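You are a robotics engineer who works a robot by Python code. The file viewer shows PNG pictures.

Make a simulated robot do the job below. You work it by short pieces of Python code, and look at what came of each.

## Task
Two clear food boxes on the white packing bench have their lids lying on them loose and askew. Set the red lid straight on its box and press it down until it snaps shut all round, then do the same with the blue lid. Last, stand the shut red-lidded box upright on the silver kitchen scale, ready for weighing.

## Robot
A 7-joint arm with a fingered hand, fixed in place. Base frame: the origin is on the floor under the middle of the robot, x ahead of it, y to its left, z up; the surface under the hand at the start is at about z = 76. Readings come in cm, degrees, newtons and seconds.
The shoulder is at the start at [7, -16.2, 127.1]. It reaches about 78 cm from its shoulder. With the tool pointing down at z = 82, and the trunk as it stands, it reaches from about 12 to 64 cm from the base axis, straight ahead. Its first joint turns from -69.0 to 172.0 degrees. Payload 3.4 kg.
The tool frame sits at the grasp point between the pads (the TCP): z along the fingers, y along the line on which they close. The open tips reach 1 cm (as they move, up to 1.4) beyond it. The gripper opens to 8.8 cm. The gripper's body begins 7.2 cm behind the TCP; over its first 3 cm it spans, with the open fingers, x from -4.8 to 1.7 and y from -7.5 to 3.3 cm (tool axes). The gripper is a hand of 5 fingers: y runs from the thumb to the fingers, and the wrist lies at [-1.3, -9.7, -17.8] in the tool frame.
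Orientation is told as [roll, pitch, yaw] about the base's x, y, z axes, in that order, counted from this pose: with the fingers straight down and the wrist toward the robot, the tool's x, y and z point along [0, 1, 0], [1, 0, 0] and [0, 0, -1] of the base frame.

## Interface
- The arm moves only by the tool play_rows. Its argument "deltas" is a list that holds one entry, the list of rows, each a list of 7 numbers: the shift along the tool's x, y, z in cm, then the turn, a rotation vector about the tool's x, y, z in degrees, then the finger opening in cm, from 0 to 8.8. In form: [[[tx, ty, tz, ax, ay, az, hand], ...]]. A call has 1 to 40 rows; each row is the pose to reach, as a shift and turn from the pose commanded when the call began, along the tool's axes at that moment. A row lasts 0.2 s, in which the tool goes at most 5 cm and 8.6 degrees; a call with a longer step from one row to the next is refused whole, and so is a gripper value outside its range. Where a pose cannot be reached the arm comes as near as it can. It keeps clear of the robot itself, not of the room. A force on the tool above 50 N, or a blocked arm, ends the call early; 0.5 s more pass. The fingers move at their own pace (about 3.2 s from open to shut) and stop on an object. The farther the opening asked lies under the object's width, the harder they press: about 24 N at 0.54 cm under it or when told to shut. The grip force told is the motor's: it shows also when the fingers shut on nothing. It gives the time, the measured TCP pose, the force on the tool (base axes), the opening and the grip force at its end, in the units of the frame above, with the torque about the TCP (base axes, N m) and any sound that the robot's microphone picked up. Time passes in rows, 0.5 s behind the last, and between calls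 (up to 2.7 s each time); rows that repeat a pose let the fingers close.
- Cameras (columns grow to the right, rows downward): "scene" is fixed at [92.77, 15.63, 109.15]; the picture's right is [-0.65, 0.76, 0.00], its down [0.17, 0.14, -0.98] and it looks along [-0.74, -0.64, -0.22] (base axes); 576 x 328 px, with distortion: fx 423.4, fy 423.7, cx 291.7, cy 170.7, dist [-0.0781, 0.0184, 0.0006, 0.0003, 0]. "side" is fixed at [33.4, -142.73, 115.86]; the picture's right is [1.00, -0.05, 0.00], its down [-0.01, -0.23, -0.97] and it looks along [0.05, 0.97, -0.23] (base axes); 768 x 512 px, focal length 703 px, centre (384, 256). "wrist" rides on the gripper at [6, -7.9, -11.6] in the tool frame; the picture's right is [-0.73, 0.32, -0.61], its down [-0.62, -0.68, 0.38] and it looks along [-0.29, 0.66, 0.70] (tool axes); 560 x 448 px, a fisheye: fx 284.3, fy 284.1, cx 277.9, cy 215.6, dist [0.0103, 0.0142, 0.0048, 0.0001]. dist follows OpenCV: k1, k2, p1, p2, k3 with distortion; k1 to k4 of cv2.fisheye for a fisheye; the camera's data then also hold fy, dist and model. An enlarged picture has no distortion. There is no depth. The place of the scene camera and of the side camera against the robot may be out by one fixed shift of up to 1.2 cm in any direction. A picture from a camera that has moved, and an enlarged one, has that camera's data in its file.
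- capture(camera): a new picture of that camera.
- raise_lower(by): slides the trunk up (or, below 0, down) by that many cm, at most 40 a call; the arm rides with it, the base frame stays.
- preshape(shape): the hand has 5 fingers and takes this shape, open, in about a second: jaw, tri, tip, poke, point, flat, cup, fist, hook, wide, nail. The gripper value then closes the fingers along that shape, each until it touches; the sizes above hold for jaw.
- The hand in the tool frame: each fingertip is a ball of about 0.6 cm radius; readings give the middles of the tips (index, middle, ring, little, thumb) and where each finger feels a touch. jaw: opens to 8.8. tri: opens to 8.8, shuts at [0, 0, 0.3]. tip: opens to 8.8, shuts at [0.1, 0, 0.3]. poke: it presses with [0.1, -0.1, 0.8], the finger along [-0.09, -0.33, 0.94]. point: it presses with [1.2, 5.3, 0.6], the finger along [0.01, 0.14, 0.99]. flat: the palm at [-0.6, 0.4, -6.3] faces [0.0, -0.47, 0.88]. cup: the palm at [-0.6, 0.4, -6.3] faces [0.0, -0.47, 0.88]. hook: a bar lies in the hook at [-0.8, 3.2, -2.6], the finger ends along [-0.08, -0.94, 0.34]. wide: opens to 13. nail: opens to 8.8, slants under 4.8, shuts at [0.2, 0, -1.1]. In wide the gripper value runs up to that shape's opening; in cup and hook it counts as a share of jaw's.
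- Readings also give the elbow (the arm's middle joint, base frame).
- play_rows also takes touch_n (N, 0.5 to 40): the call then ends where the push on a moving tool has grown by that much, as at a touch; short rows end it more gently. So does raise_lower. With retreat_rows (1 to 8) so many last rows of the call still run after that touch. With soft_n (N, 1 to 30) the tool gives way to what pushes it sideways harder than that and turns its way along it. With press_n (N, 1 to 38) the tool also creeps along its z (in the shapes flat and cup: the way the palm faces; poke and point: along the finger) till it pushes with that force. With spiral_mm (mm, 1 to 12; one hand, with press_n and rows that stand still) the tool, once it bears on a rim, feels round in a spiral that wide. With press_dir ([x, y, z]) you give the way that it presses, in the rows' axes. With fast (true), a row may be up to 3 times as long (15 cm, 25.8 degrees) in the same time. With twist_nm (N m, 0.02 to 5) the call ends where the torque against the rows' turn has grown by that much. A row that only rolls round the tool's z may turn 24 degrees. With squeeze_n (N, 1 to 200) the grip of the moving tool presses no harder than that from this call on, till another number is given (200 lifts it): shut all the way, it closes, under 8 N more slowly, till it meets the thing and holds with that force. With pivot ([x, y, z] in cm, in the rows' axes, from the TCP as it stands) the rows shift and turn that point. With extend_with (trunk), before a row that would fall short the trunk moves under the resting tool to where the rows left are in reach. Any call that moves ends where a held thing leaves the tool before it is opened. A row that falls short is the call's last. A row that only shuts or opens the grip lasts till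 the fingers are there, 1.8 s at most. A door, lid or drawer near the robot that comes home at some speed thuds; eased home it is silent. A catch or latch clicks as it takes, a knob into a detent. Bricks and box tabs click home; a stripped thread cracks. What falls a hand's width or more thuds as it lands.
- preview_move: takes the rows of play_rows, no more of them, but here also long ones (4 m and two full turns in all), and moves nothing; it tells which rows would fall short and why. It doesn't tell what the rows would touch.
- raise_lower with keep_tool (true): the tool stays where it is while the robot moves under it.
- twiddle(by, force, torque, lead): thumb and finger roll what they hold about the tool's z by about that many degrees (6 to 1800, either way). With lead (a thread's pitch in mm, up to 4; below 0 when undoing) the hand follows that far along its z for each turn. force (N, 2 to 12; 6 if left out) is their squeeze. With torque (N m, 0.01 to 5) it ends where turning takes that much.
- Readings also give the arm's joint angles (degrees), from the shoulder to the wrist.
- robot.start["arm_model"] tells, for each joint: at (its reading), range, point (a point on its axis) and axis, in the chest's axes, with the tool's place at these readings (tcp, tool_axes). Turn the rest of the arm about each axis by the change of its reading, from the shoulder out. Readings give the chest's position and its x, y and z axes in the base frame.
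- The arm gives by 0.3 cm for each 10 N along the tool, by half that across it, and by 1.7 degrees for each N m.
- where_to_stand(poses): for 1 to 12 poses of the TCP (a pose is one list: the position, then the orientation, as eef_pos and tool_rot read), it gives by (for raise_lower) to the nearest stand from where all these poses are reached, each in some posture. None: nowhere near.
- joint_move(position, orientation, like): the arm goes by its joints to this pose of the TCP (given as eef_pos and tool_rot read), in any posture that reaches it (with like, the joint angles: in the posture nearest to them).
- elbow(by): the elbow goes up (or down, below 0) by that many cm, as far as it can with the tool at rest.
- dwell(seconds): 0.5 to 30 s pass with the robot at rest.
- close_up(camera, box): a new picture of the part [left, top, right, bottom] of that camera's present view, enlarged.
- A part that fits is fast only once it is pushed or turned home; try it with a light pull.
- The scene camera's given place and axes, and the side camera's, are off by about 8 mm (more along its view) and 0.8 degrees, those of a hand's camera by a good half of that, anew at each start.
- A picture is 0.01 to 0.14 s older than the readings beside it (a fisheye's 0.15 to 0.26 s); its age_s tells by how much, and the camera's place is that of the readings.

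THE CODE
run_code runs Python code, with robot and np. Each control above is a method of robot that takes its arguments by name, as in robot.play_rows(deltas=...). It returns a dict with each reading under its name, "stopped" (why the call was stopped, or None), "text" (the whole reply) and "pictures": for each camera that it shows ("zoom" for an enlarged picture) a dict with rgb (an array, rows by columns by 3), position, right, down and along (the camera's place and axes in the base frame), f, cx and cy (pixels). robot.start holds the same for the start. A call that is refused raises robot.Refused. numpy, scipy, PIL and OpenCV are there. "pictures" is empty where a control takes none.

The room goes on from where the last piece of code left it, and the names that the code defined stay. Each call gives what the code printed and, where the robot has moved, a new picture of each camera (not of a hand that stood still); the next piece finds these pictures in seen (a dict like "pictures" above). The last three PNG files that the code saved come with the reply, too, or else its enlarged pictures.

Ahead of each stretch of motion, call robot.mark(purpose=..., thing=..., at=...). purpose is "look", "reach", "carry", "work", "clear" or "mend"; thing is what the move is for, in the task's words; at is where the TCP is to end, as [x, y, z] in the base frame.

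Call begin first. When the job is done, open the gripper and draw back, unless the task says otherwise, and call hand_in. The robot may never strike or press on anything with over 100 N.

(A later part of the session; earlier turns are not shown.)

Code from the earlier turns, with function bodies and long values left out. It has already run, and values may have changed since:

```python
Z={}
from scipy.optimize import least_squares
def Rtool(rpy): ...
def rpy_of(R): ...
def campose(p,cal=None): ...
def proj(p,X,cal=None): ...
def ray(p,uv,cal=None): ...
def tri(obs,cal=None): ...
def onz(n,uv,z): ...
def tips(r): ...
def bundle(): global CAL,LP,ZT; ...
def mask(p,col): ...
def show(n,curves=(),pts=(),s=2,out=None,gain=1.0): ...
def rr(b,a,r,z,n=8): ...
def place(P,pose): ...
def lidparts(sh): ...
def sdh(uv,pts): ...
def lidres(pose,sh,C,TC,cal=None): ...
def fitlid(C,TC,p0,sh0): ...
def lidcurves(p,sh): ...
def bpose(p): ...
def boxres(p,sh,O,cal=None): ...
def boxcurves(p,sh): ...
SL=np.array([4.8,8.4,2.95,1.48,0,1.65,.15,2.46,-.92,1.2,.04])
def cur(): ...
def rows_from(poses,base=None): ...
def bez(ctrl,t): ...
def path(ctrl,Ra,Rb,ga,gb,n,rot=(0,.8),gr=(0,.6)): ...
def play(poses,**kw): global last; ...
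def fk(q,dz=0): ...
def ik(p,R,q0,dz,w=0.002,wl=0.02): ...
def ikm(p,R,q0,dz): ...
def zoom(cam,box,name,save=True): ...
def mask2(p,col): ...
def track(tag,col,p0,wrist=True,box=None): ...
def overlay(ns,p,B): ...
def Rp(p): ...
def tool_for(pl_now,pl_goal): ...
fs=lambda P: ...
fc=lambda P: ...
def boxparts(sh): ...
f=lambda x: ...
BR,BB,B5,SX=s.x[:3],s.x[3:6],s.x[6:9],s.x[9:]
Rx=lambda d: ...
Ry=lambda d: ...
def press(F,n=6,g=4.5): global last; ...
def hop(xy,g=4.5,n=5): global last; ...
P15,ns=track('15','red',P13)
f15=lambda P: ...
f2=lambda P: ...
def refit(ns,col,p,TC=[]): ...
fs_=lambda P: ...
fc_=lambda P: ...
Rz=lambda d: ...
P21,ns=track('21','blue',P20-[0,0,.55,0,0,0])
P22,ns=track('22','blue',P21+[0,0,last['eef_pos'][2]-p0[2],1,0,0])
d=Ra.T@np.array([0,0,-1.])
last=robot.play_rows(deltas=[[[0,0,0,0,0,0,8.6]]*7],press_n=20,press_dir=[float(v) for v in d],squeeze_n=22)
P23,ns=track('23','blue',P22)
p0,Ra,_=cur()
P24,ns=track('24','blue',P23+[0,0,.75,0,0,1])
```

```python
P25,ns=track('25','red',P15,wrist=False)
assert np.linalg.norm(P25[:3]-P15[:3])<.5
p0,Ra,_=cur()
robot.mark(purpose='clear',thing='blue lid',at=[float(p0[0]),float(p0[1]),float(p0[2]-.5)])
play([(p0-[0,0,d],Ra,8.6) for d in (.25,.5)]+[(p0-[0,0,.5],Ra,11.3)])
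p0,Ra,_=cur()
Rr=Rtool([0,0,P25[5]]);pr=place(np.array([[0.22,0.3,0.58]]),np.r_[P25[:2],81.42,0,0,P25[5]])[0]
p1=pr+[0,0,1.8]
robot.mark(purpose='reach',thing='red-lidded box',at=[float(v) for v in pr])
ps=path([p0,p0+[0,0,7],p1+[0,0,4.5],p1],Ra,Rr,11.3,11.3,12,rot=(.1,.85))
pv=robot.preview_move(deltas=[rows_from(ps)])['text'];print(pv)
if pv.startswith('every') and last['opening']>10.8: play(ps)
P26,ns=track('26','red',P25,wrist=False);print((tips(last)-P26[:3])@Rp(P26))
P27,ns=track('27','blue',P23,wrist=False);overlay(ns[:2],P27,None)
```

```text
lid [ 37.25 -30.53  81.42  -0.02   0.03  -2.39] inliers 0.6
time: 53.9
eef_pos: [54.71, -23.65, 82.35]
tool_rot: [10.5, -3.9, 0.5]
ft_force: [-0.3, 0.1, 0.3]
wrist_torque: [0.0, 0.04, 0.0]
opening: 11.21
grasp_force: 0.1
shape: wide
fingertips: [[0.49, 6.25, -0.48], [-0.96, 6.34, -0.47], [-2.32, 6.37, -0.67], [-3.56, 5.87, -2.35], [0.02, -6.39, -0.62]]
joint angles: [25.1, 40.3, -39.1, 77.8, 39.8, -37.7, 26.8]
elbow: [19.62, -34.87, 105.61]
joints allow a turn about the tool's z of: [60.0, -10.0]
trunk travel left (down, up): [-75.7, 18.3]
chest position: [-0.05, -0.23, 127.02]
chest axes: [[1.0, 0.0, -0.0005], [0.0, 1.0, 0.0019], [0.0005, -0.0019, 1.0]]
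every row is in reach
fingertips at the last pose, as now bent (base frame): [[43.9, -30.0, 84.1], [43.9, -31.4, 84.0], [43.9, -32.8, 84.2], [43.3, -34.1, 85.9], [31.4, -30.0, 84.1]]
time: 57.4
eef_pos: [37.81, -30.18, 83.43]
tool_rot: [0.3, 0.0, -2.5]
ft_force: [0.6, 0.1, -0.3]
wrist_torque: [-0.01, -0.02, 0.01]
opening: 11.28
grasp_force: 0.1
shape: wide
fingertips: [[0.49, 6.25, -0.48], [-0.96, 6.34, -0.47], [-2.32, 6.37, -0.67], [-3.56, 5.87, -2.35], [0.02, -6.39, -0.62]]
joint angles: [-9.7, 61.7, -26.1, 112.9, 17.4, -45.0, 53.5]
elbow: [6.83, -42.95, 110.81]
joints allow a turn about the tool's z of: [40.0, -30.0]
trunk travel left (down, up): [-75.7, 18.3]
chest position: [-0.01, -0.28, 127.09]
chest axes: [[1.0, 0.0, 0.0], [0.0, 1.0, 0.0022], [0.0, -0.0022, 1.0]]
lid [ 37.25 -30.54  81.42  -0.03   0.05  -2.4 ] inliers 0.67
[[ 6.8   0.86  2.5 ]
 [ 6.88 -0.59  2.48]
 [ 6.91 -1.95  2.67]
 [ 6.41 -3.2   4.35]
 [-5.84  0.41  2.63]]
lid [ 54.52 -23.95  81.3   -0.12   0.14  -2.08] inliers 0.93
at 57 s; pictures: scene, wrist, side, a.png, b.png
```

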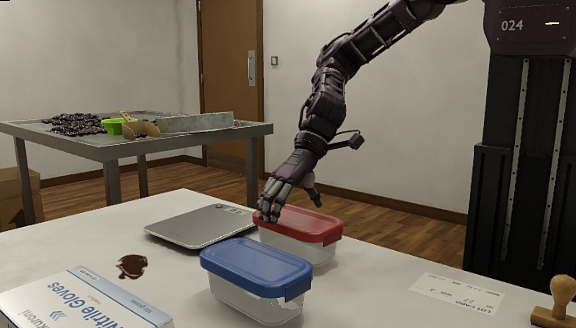

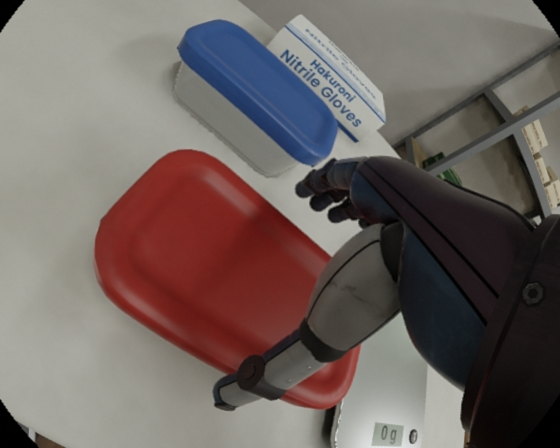

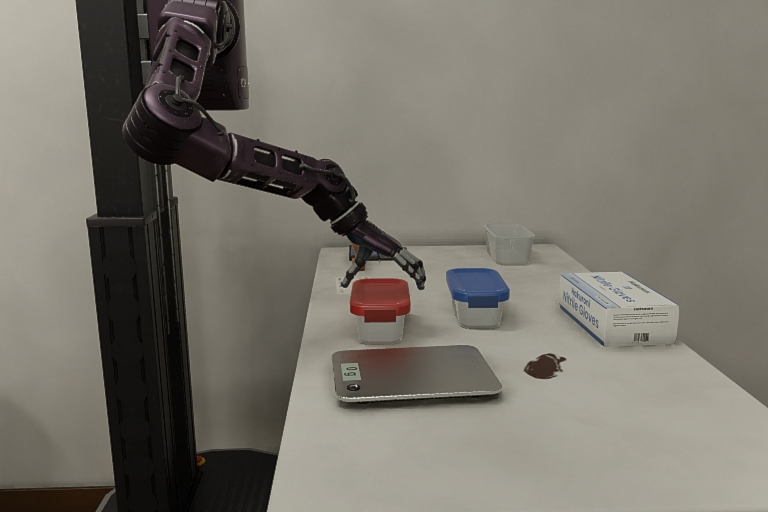

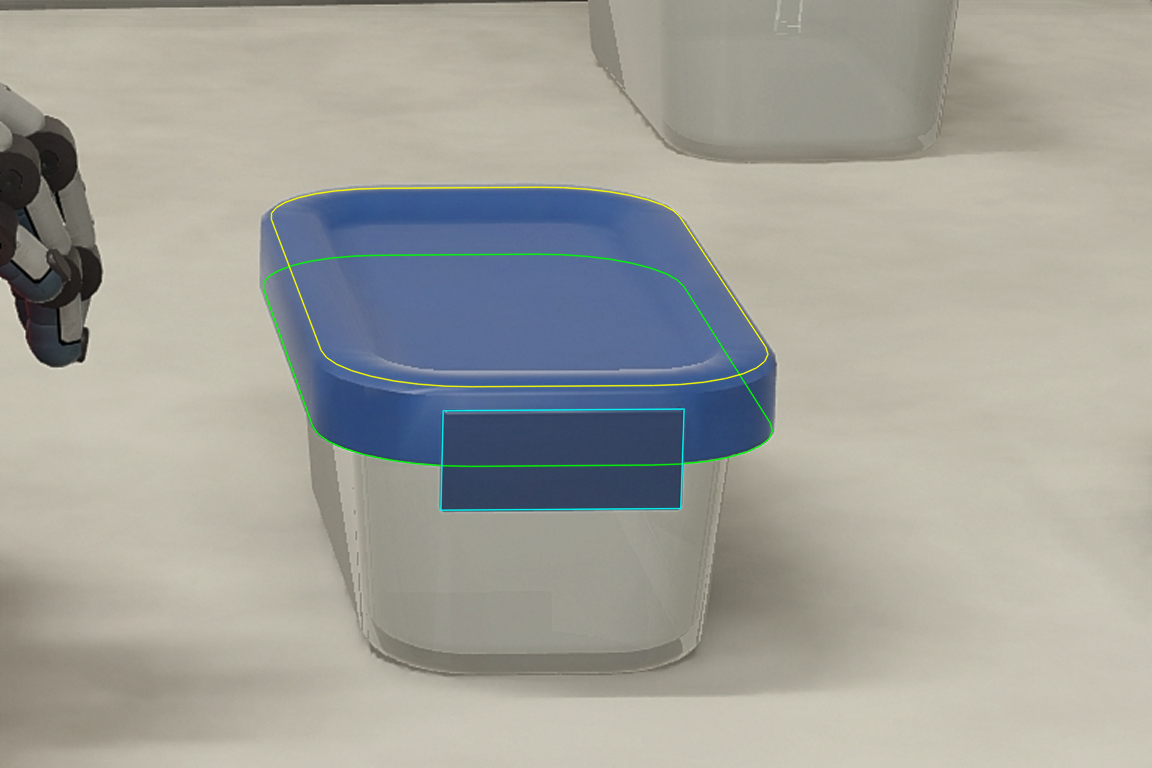

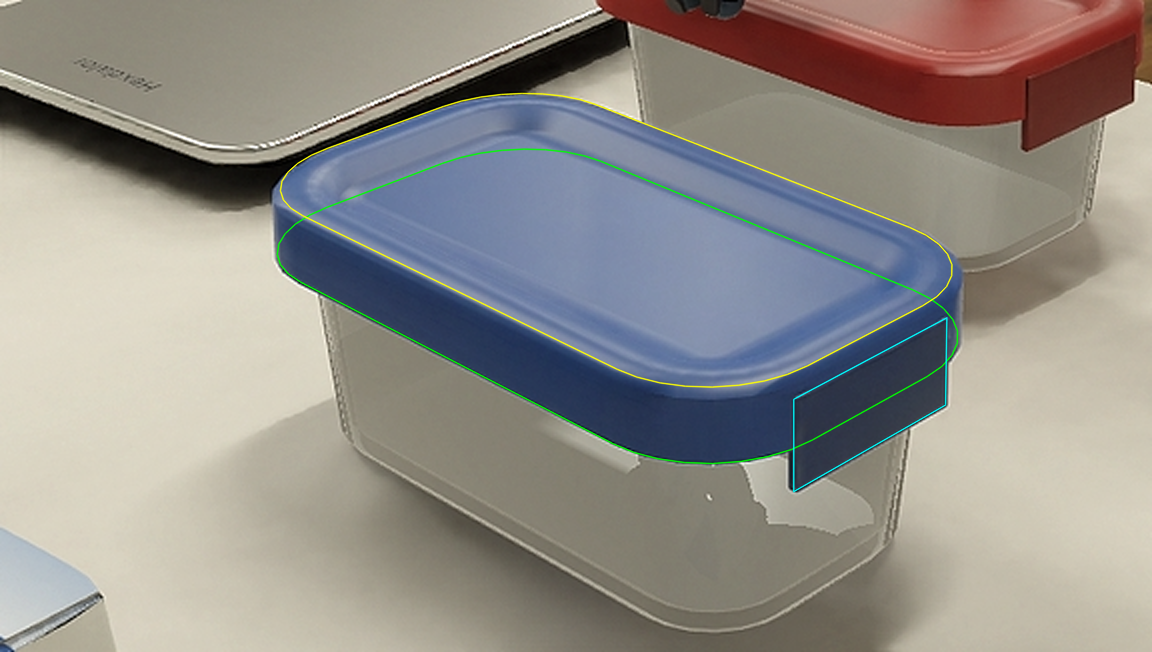

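```python
p0,Ra,_=cur()
pr=place(np.array([[0.3,0.25,0.55]]),np.r_[P26[:2],81.42,0,0,P26[5]])[0]
play(path([p0,pr],Ra,Rr,11.3,11.3,3)+[(pr,Rr,8.6)]*2,squeeze_n=11)
P28,ns=track('28','red',P26,wrist=False)
assert last['grasp_force']>7 and sum(t is not None for t in last['touch'])>=3 and last['touch'][4] is not None
goal=np.array([42.0,-52.05,81.42+1.75+0.8,0,0,3.3])
p1,R1=tool_for(P28,goal);p0,Ra,_=cur()
ps=path([p0,p0+[0,0,8],p1+[0,0,4.5],p1],Ra,R1,8.6,8.6,15,rot=(.15,.9))
pv=robot.preview_move(deltas=[rows_from(ps)])['text'];print(pv)
assert pv.startswith('every')
robot.mark(purpose='carry',thing='red-lidded box',at=[float(p1[0]),float(p1[1]),float(p1[2]-.8)])
play(ps)
BS={'side':[340,285,510,405],'scene':[135,160,275,255]}
P29,ns=track('29','red',goal,wrist=False,box=BS);overlay(ns[:2],P29,None)
```

```text
time: 59.9
eef_pos: [37.46, -30.39, 82.21]
tool_rot: [0.0, -0.8, -2.0]
ft_force: [-1.3, 0.4, 5.2]
mean force: [-0.54, -0.5, 4.28]
wrist_torque: [0.02, -0.17, -0.01]
opening: 9.53
grasp_force: 10.5
shape: wide
fingertips: [[0.5, 5.44, 0.0], [-0.9, 5.14, 0.18], [-2.34, 5.04, -0.06], [-3.5, 4.6, -1.47], [-0.06, -5.57, -0.23]]
touch: [[0.56, 4.56, -0.59], [-0.91, 4.61, 0.21], [-2.38, 4.57, -0.16], -, [0.05, -5.17, -0.67]]
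joint angles: [-10.9, 60.6, -26.1, 110.8, 15.2, -42.3, 53.2]
elbow: [6.38, -42.37, 110.53]
joints allow a turn about the tool's z of: [40.0, -30.0]
trunk travel left (down, up): [-75.7, 18.3]
chest position: [-0.08, -0.2, 127.09]
chest axes: [[1.0, -0.0001, 0.0009], [0.0001, 1.0, 0.0019], [-0.0009, -0.0019, 1.0]]
lid [ 37.09 -30.52  81.43  -0.05   0.23  -2.66] inliers 0.53
every row is in reach
fingertips at the last pose, as now bent (base frame): [[47.6, -51.0, 84.7], [47.4, -52.4, 84.5], [47.4, -53.8, 84.7], [47.1, -55.1, 86.2], [36.7, -52.2, 84.8]]
time: 62.9
eef_pos: [41.89, -51.23, 86.08]
tool_rot: [0.1, -0.4, 3.7]
ft_force: [0.4, -0.4, -0.4]
wrist_torque: [0.03, -0.02, -0.01]
opening: 8.13
grasp_force: 0.0
shape: wide
fingertips: [[0.49, 4.75, 0.34], [-0.93, 4.86, 0.34], [-2.33, 4.91, 0.08], [-3.6, 4.63, -1.47], [-0.02, -4.85, 0.17]]
joint angles: [7.7, 72.9, -33.5, 69.1, 104.3, -26.2, -33.5]
elbow: [10.96, -45.0, 116.83]
joints allow a turn about the tool's z of: [0.0, -40.0]
trunk travel left (down, up): [-75.7, 18.3]
chest position: [-0.03, -0.33, 127.19]
chest axes: [[1.0, 0.0, 0.0], [0.0, 1.0, 0.0027], [0.0, -0.0027, 1.0]]
stopped in row 13: the held thing left the tool; the commanded pose is now the measured one
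lid [ 42.61 -50.09  81.46  26.81 -39.61 -10.03] inliers 0.18
at 63 s; pictures: scene, wrist, side, a.png, b.png
```

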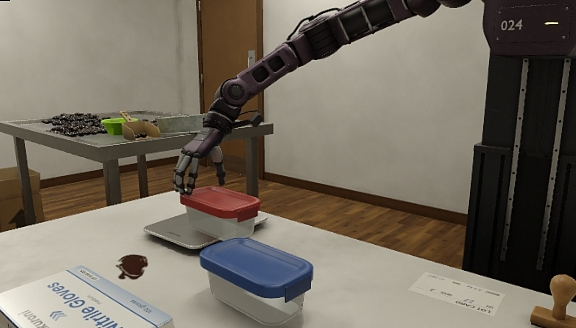

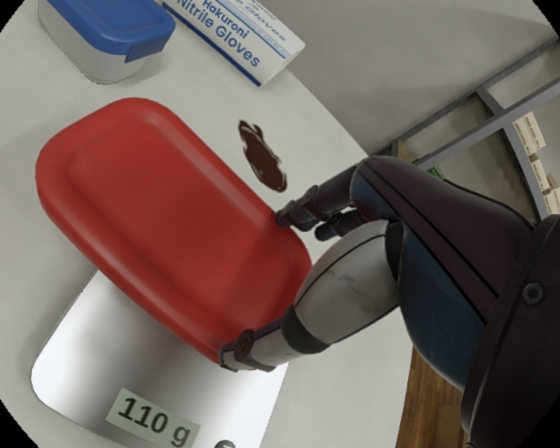

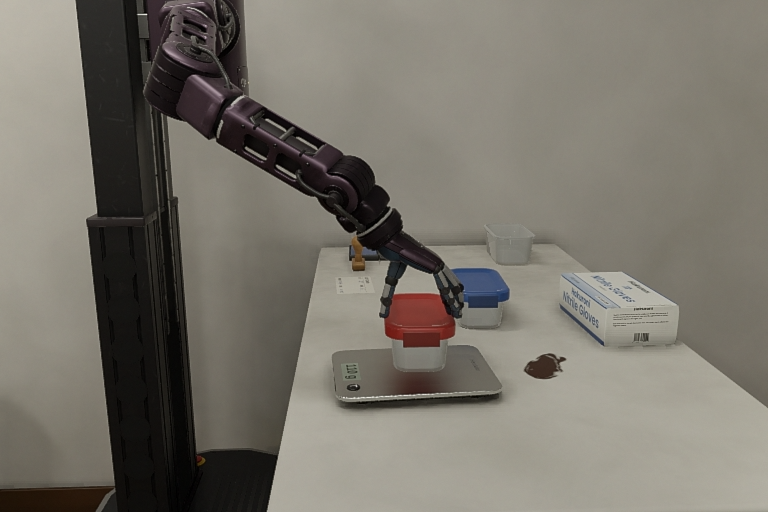

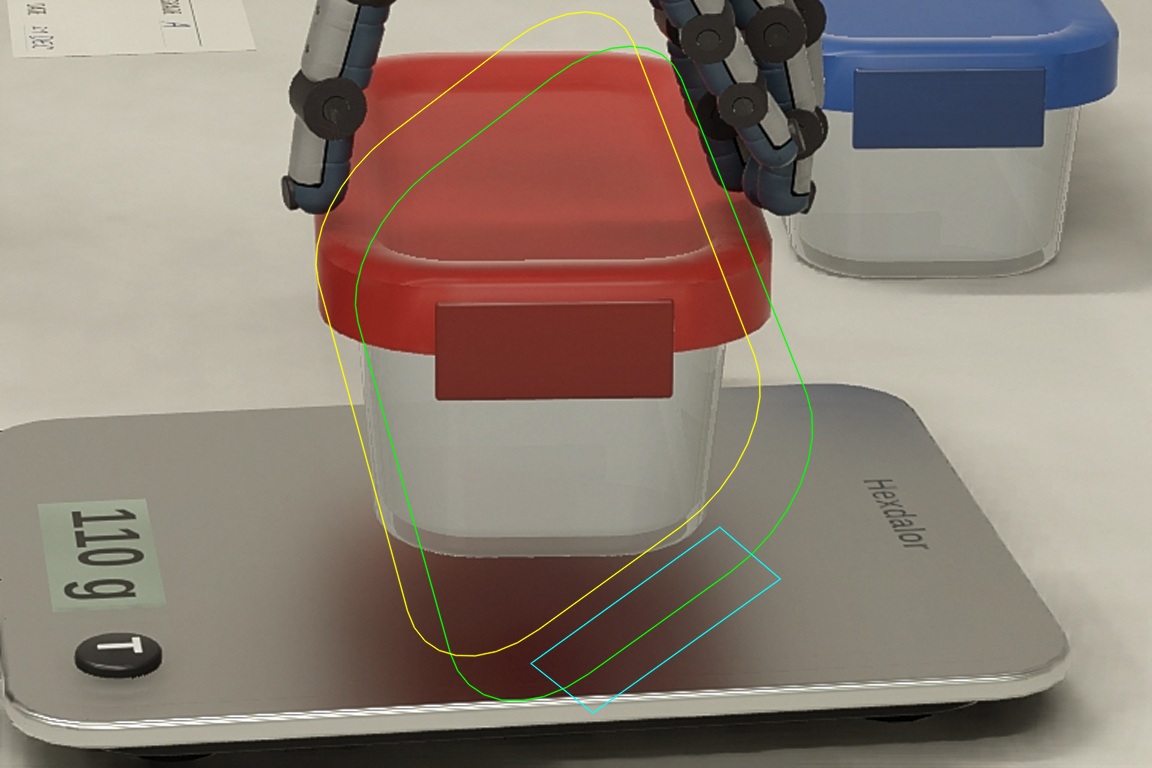

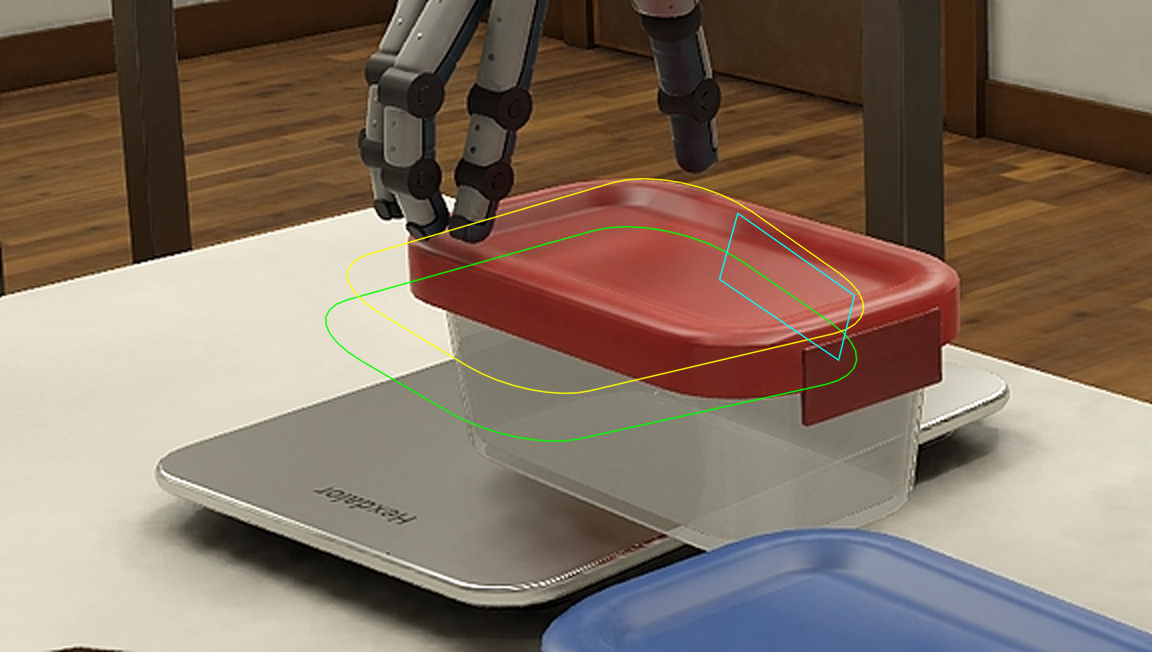

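```python
tc=f15([(436,400),(673,397),(674,299),(437,302)])
tc2=f2([(805,349),(940,308)])
TC=[('s29',1,i,uv) for i,uv in enumerate(tc)]+[('c29',0,2,tc2[0]),('c29',0,3,tc2[1])]
s=least_squares(lambda x:lidres(x,SL,{},TC),[42,-46,83.17,0,0,0]);print(s.x)
P29=refit(ns,'red',s.x,TC)
def boxon(p): 
    w,r=boxparts(SX);return place(w[0]-[0,0,81.42-ZT],p)
for n,o in zip(ns,'ab'):
    cv=lidcurves(P29,SL);show(n,[cv[0],cv[2],boxon(P29)],s=1.5 if n[0]=='s' else 2,out=o+'.png',gain=1.2)
print((tips(last)-P29[:3])@Rp(P29))
print(proj(Z['s29'],np.array([LP[k] for k in ['T','hex','d1','d3']]))*1.5)
```

```text
[ 41.98 -46.54  83.21  -0.36   0.14  -1.08]
lid [ 42.03 -46.43  83.22  -0.06   0.16  -1.44] inliers 0.63
[[ 4.66 -3.89  2.57]
 [ 4.9  -5.29  2.57]
 [ 5.07 -6.68  2.82]
 [ 4.89 -7.98  4.37]
 [-4.86 -5.25  2.64]]
[[117.32 650.12]
 [896.24 514.9 ]
 [165.63 605.09]
 [ 37.36 503.5 ]]
at 63 s; pictures: a.png, b.png
```

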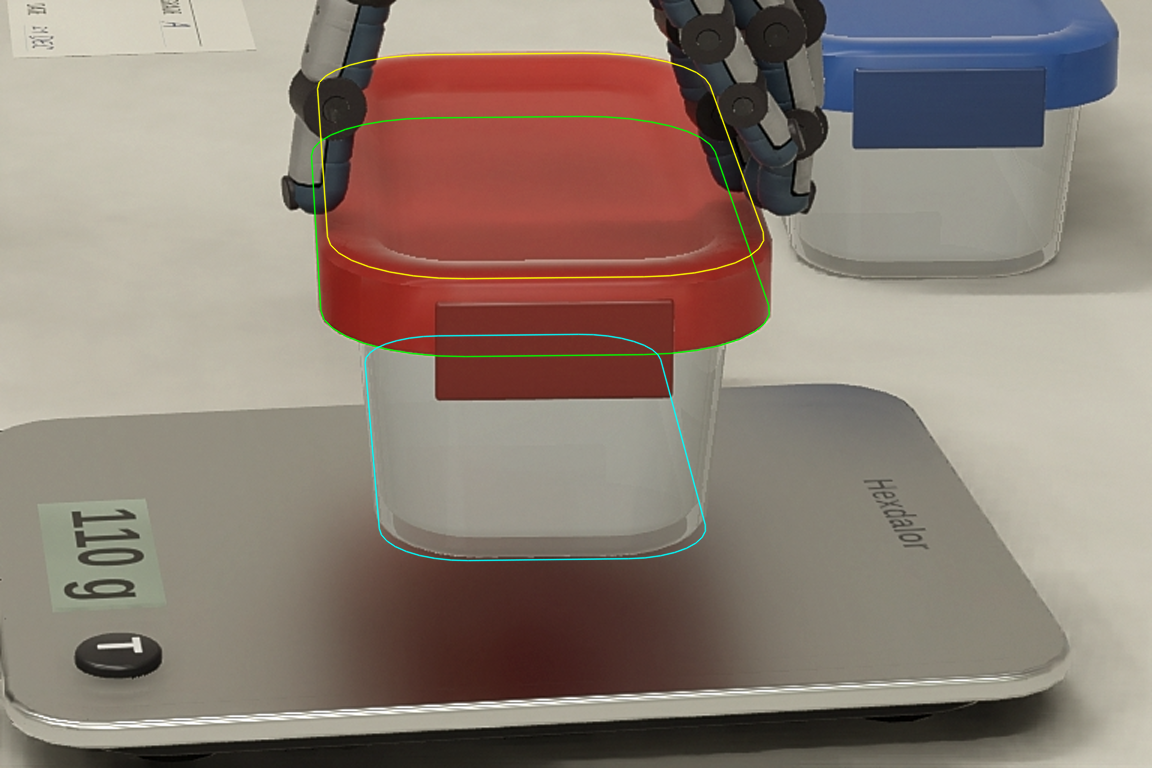

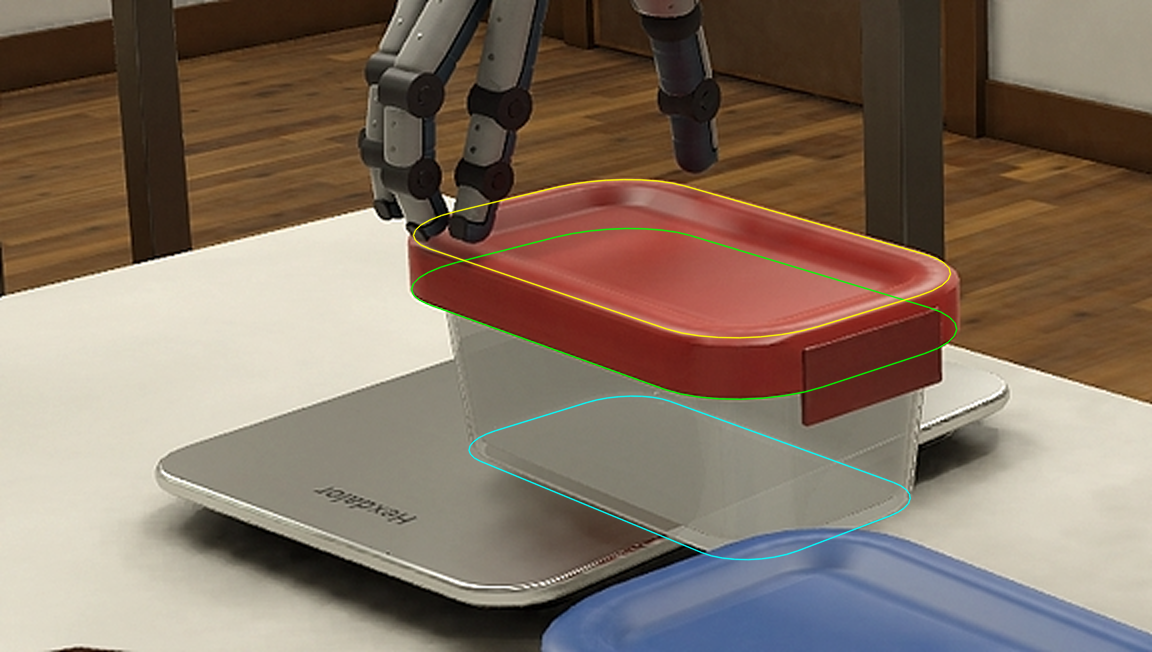

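```python
p0,Ra,_=cur()
Rr=Rtool([0,0,P29[5]]);pr=place(np.array([[0.15,0.65,0.42]]),np.r_[P29[:3],0,0,P29[5]])[0]
pa=pr+[0,0,2.6]
ps=path([p0,p0+[0,1,.8],pa+[0,0,1.2],pa],Ra,Rr,8.6,11.3,7,gr=(0,.7))+path([pa,pr],Rr,Rr,11.3,11.3,4)
pv=robot.preview_move(deltas=[rows_from(ps)])['text'];print(pv)
assert pv.startswith('every')
robot.mark(purpose='mend',thing='red-lidded box',at=[float(v) for v in pr])
play(ps+[(pr,Rr,0)],squeeze_n=10)
P30,ns=track('30','red',P29,wrist=False,box=BS);overlay(ns[:2],P30,None);print((tips(last)-P30[:3])@Rp(P30))
```

```text
every row is in reach
fingertips at the last pose, as now bent (base frame): [[47.0, -45.3, 83.3], [47.1, -46.8, 83.3], [47.1, -48.1, 83.6], [46.7, -49.4, 85.1], [37.4, -45.6, 83.4]]
time: 67.4
eef_pos: [42.4, -45.84, 83.73]
tool_rot: [0.0, -0.2, -1.3]
ft_force: [0.9, -0.7, 5.0]
wrist_torque: [0.02, 0.1, 0.04]
opening: 10.12
grasp_force: 6.0
shape: wide
fingertips: [[0.55, 5.32, 0.09], [-0.94, 4.85, 0.35], [-2.37, 4.79, 0.04], [-3.64, 4.95, -1.7], [0.15, -6.22, -0.54]]
touch: [[0.58, 4.39, -0.98], [-0.95, 4.31, 0.31], [-2.33, 4.28, -0.01], -, [-0.03, -5.45, -1.02]]
joint angles: [9.5, 72.0, -41.5, 80.3, 67.3, -20.2, 10.7]
elbow: [10.82, -45.11, 116.38]
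joints allow a turn about the tool's z of: [0.0, 0.0]
trunk travel left (down, up): [-75.7, 18.3]
chest position: [-0.04, -0.24, 127.08]
chest axes: [[1.0, -0.0001, 0.0004], [0.0001, 1.0, 0.002], [-0.0004, -0.002, 1.0]]
lid [ 41.61 -46.41  83.21  -0.13   0.12  -1.42] inliers 0.55
[[ 6.1   1.15  0.47]
 [ 5.63 -0.34  0.2 ]
 [ 5.57 -1.77  0.51]
 [ 5.73 -3.04  2.24]
 [-5.45  0.73  1.03]]
at 67 s; pictures: scene, wrist, side, a.png, b.png
```

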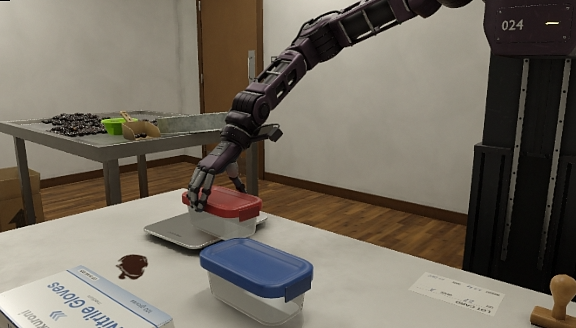

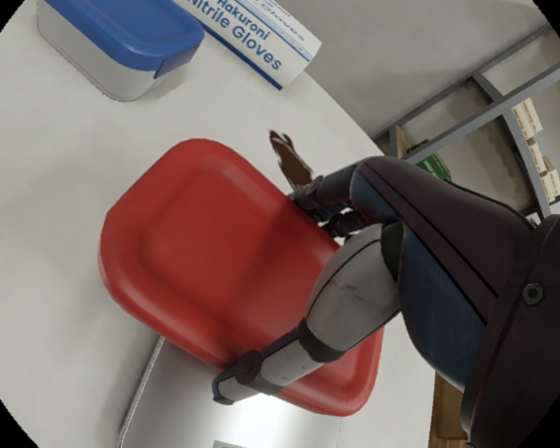

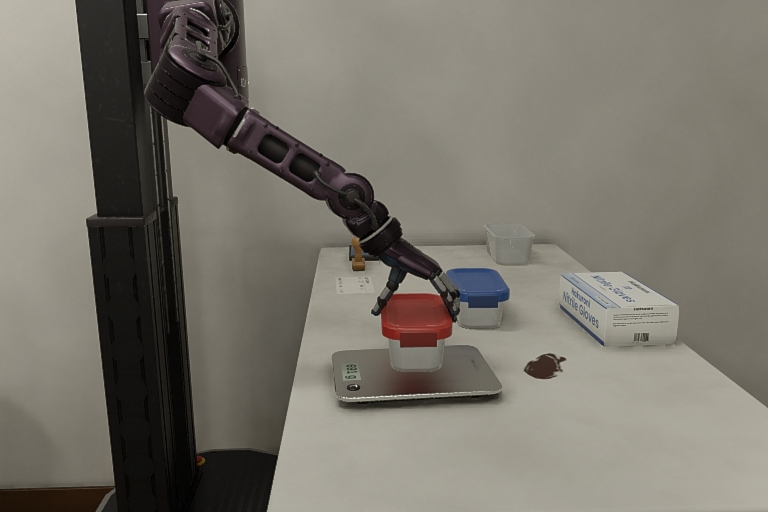

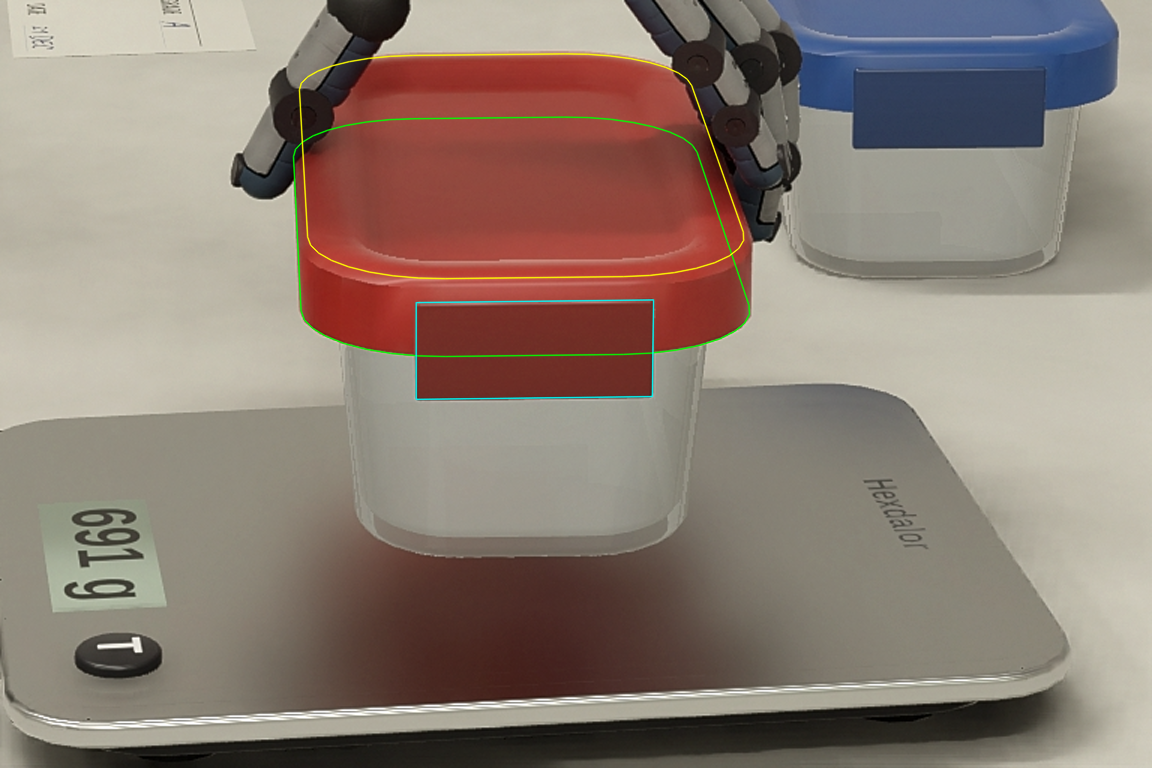

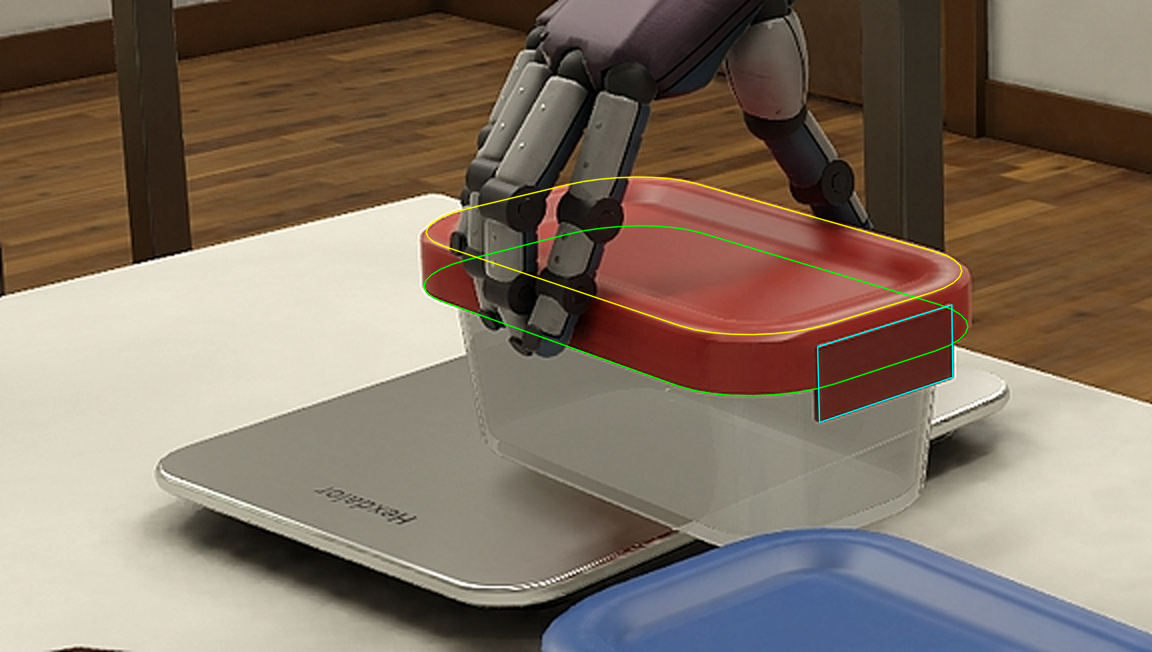

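```python
goal=np.array([41.8,-52.1,83.21,P30[3],P30[4],2.8])
p1,R1=tool_for(P30,goal);p0,Ra,_=cur()
u=np.array([0,0,.6])
ps=[(p0+u*.5,Ra,0),(p0+u,Ra,0)]+path([p0+u,p1+u],Ra,R1,0,0,8,rot=(0,1))
pv=robot.preview_move(deltas=[rows_from(ps)])['text'];print(pv)
assert pv.startswith('every')
robot.mark(purpose='mend',thing='red-lidded box',at=[float(v) for v in p1])
play(ps)
P31,ns=track('31','red',goal+[0,0,.15,0,0,0],wrist=False,box=BS)
for n,o in zip(ns,'ab'):
    cv=lidcurves(P31,SL);show(n,[cv[0],cv[2],boxon(P31)],s=1.5 if n[0]=='s' else 2,out=o+'.png',gain=1.2)
```

```text
every row is in reach
fingertips at the last pose, as now bent (base frame): [[47.6, -50.6, 84.1], [47.2, -52.0, 83.9], [47.3, -53.4, 84.2], [47.5, -54.7, 85.9], [36.2, -51.6, 84.7]]
time: 70.1
eef_pos: [42.46, -51.24, 84.34]
tool_rot: [0.3, 0.0, 2.7]
ft_force: [1.6, 0.3, 3.0]
wrist_torque: [0.05, 0.12, -0.06]
opening: 10.17
grasp_force: 7.2
shape: wide
fingertips: [[0.44, 4.97, 0.21], [-0.95, 4.68, 0.34], [-2.26, 4.78, 0.05], [-3.59, 4.99, -1.7], [0.05, -6.02, -0.38]]
touch: [[0.44, 4.23, -0.71], [-0.91, 4.16, 0.43], [-2.35, 4.28, 0.12], -, [0.11, -5.53, -0.42]]
joint angles: [11.5, 69.2, -35.7, 64.2, 103.4, -27.1, -35.0]
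elbow: [11.83, -44.55, 115.42]
joints allow a turn about the tool's z of: [0.0, -30.0]
trunk travel left (down, up): [-75.7, 18.3]
chest position: [-0.01, -0.24, 127.09]
chest axes: [[1.0, 0.0, 0.0001], [-0.0001, 1.0, 0.0021], [-0.0001, -0.0021, 1.0]]
lid [ 41.74 -51.84  83.3   -0.06  -1.43   1.59] inliers 0.64
at 70 s; pictures: scene, wrist, side, a.png, b.png
```

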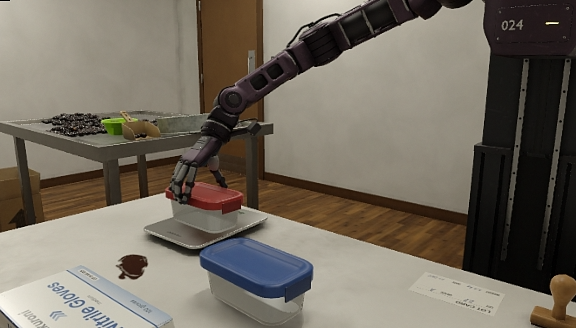

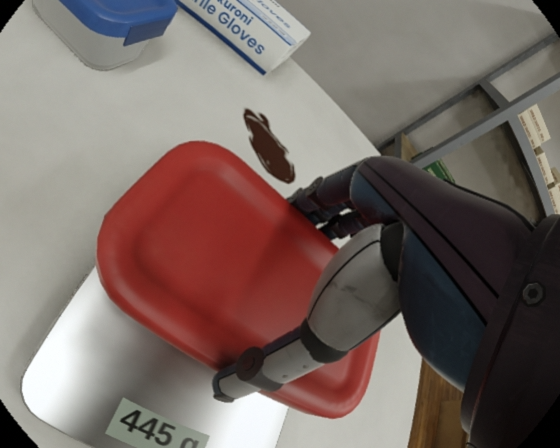

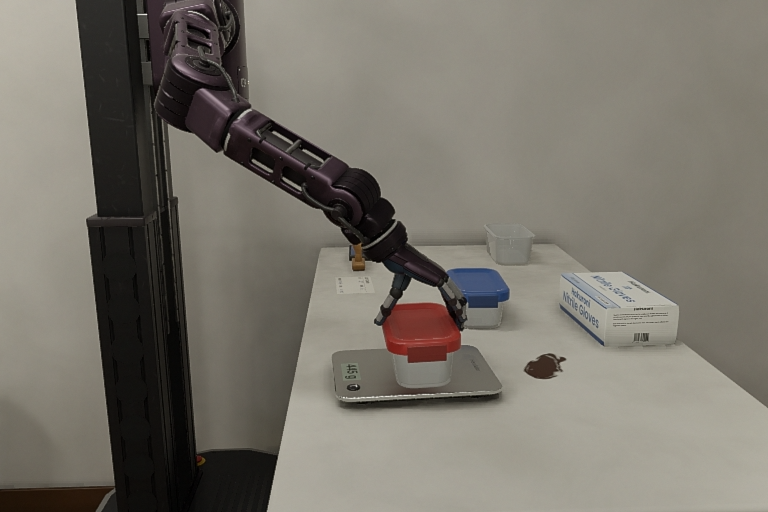

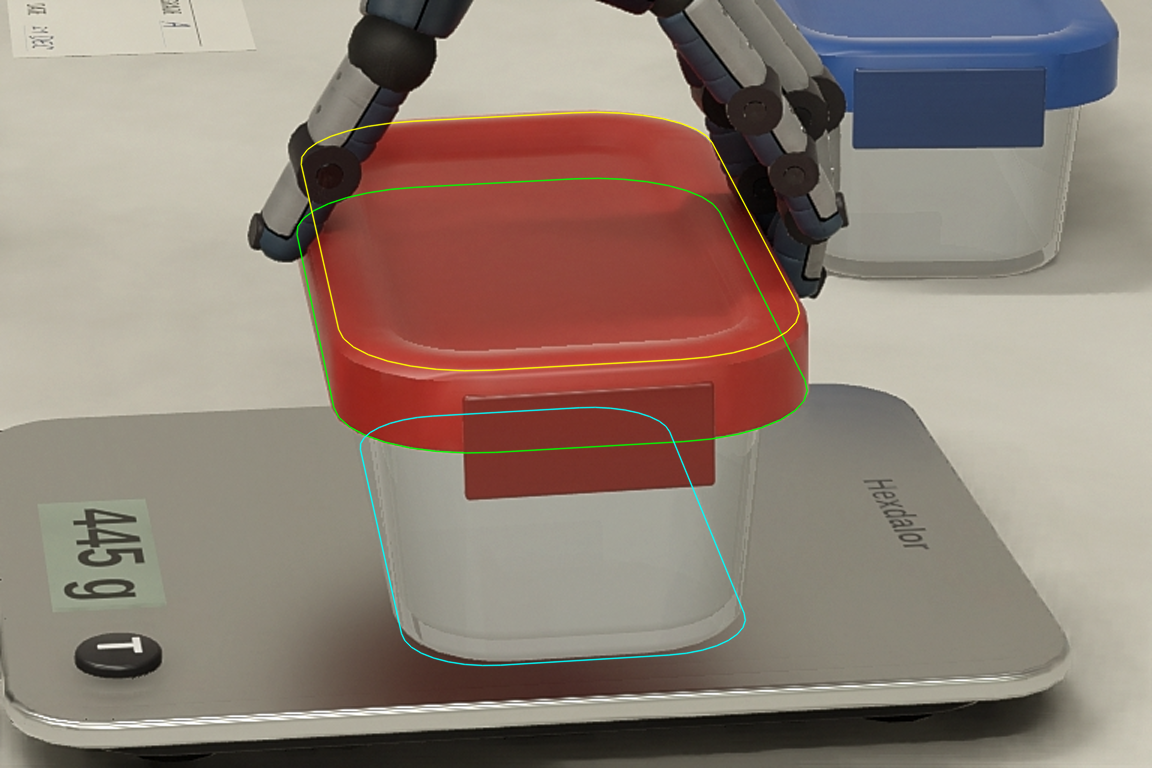

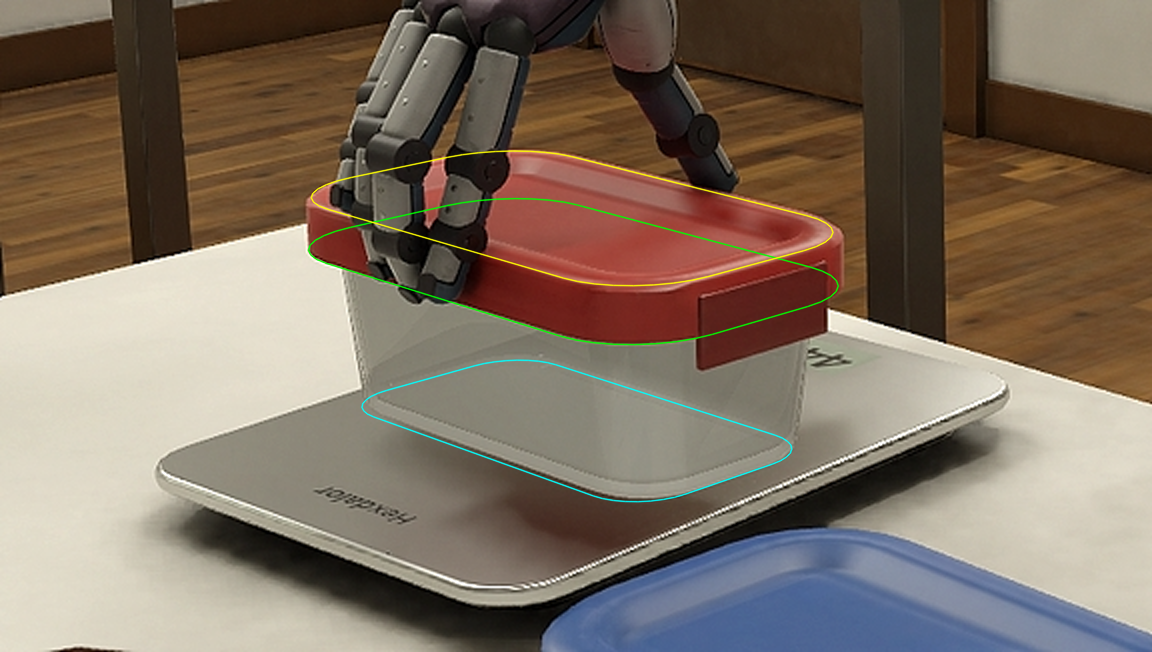

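```python
p0,Ra,_=cur()
pe=p0+[-4,3,14]
ps=[(p0,Ra,12)]+path([p0,p0+[-.3,0,7],pe],Ra,Ra,12,12,8)
pv=robot.preview_move(deltas=[rows_from(ps)])['text'];print(pv)
assert pv.startswith('every')
robot.mark(purpose='clear',thing='red-lidded box',at=[float(v) for v in pe])
play(ps)
P33,ns=track('33','blue',P27,wrist=False)
P32,ns=track('32','red',np.r_[P31[:2],83.21,0,0,P31[5]],wrist=False,box=BS)
for n,o in zip(ns,'ab'): show(n,s=1.5 if n[0]=='s' else 2,out=o+'.png',gain=1.2)
```

```text
every row is in reach
fingertips at the last pose, as now bent (base frame): [[43.3, -47.5, 98.0], [43.1, -49.0, 97.8], [43.2, -50.4, 98.1], [43.4, -51.6, 99.9], [32.3, -48.5, 98.5]]
time: 73.9
eef_pos: [38.07, -48.28, 98.21]
tool_rot: [0.1, -0.2, 2.9]
ft_force: [0.0, 0.7, -0.7]
wrist_torque: [0.02, -0.04, -0.01]
opening: 11.98
grasp_force: 0.1
shape: wide
fingertips: [[0.56, 6.49, -0.83], [-0.86, 6.63, -0.66], [-2.27, 6.62, -1.05], [-3.82, 6.19, -2.77], [0.01, -6.57, -0.84]]
joint angles: [5.7, 103.8, -45.4, 99.4, 109.9, -12.6, -12.3]
elbow: [8.7, -46.43, 132.72]
joints allow a turn about the tool's z of: [0.0, 0.0]
trunk travel left (down, up): [-75.7, 18.3]
chest position: [-0.12, -0.35, 127.01]
chest axes: [[1.0, 0.0, 0.0], [0.0, 1.0, 0.0027], [0.0, -0.0027, 1.0]]
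lid [ 54.52 -23.95  81.3   -0.12   0.07  -2.08] inliers 0.94
lid [ 41.6  -51.9   83.21  -0.04   0.13   2.26] inliers 0.79
at 74 s; pictures: scene, wrist, side, a.png, b.png
```

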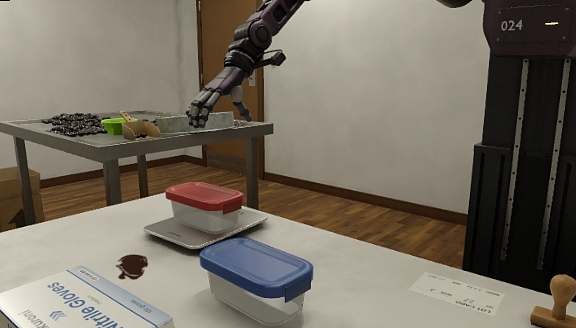

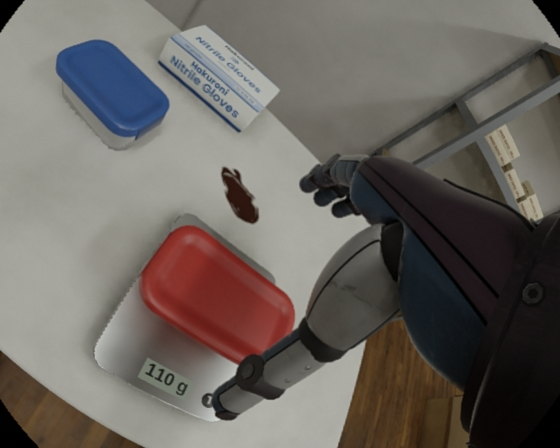

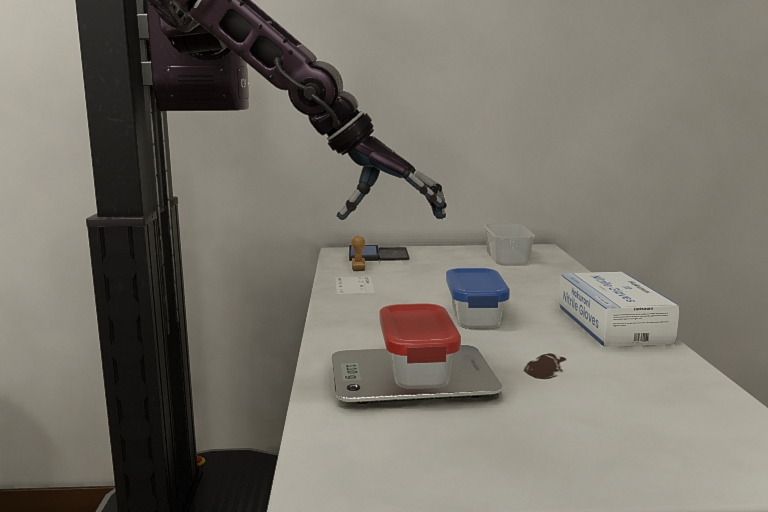

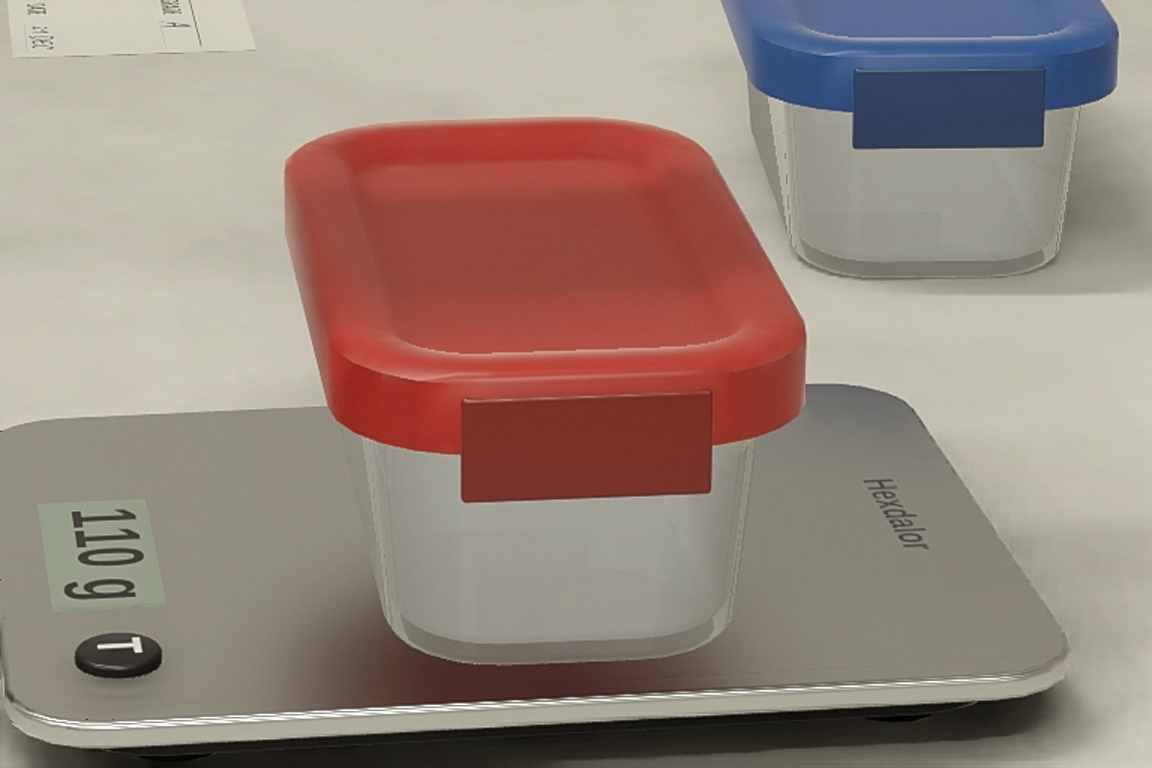

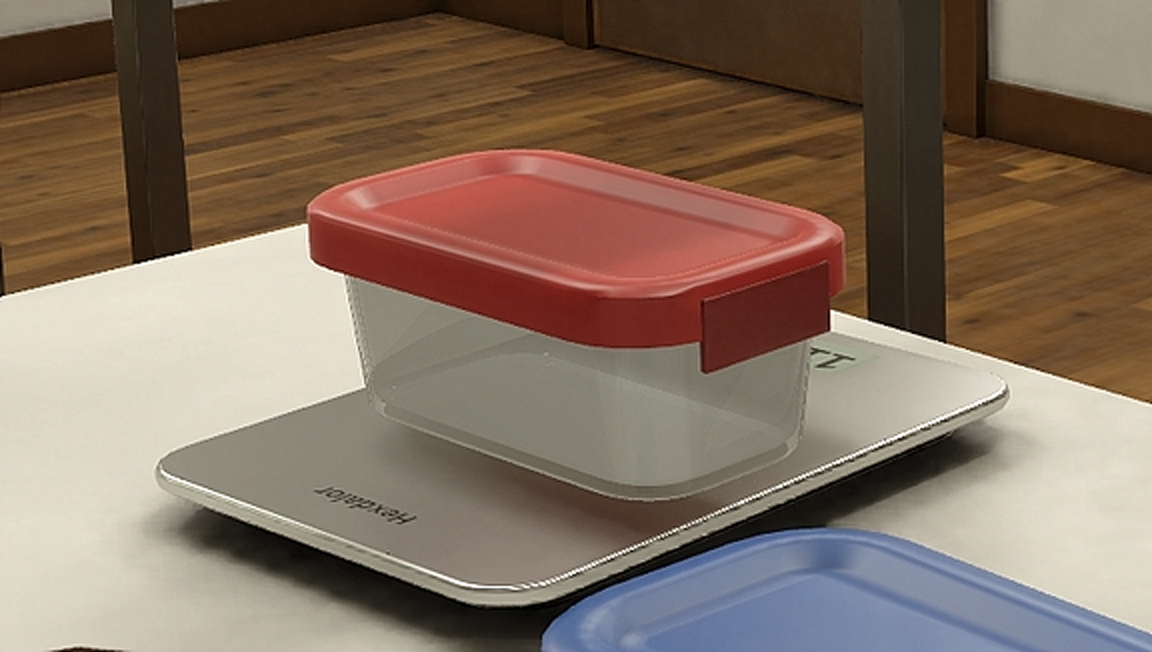

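Request:
hand_in()

```text
Handed in.
```

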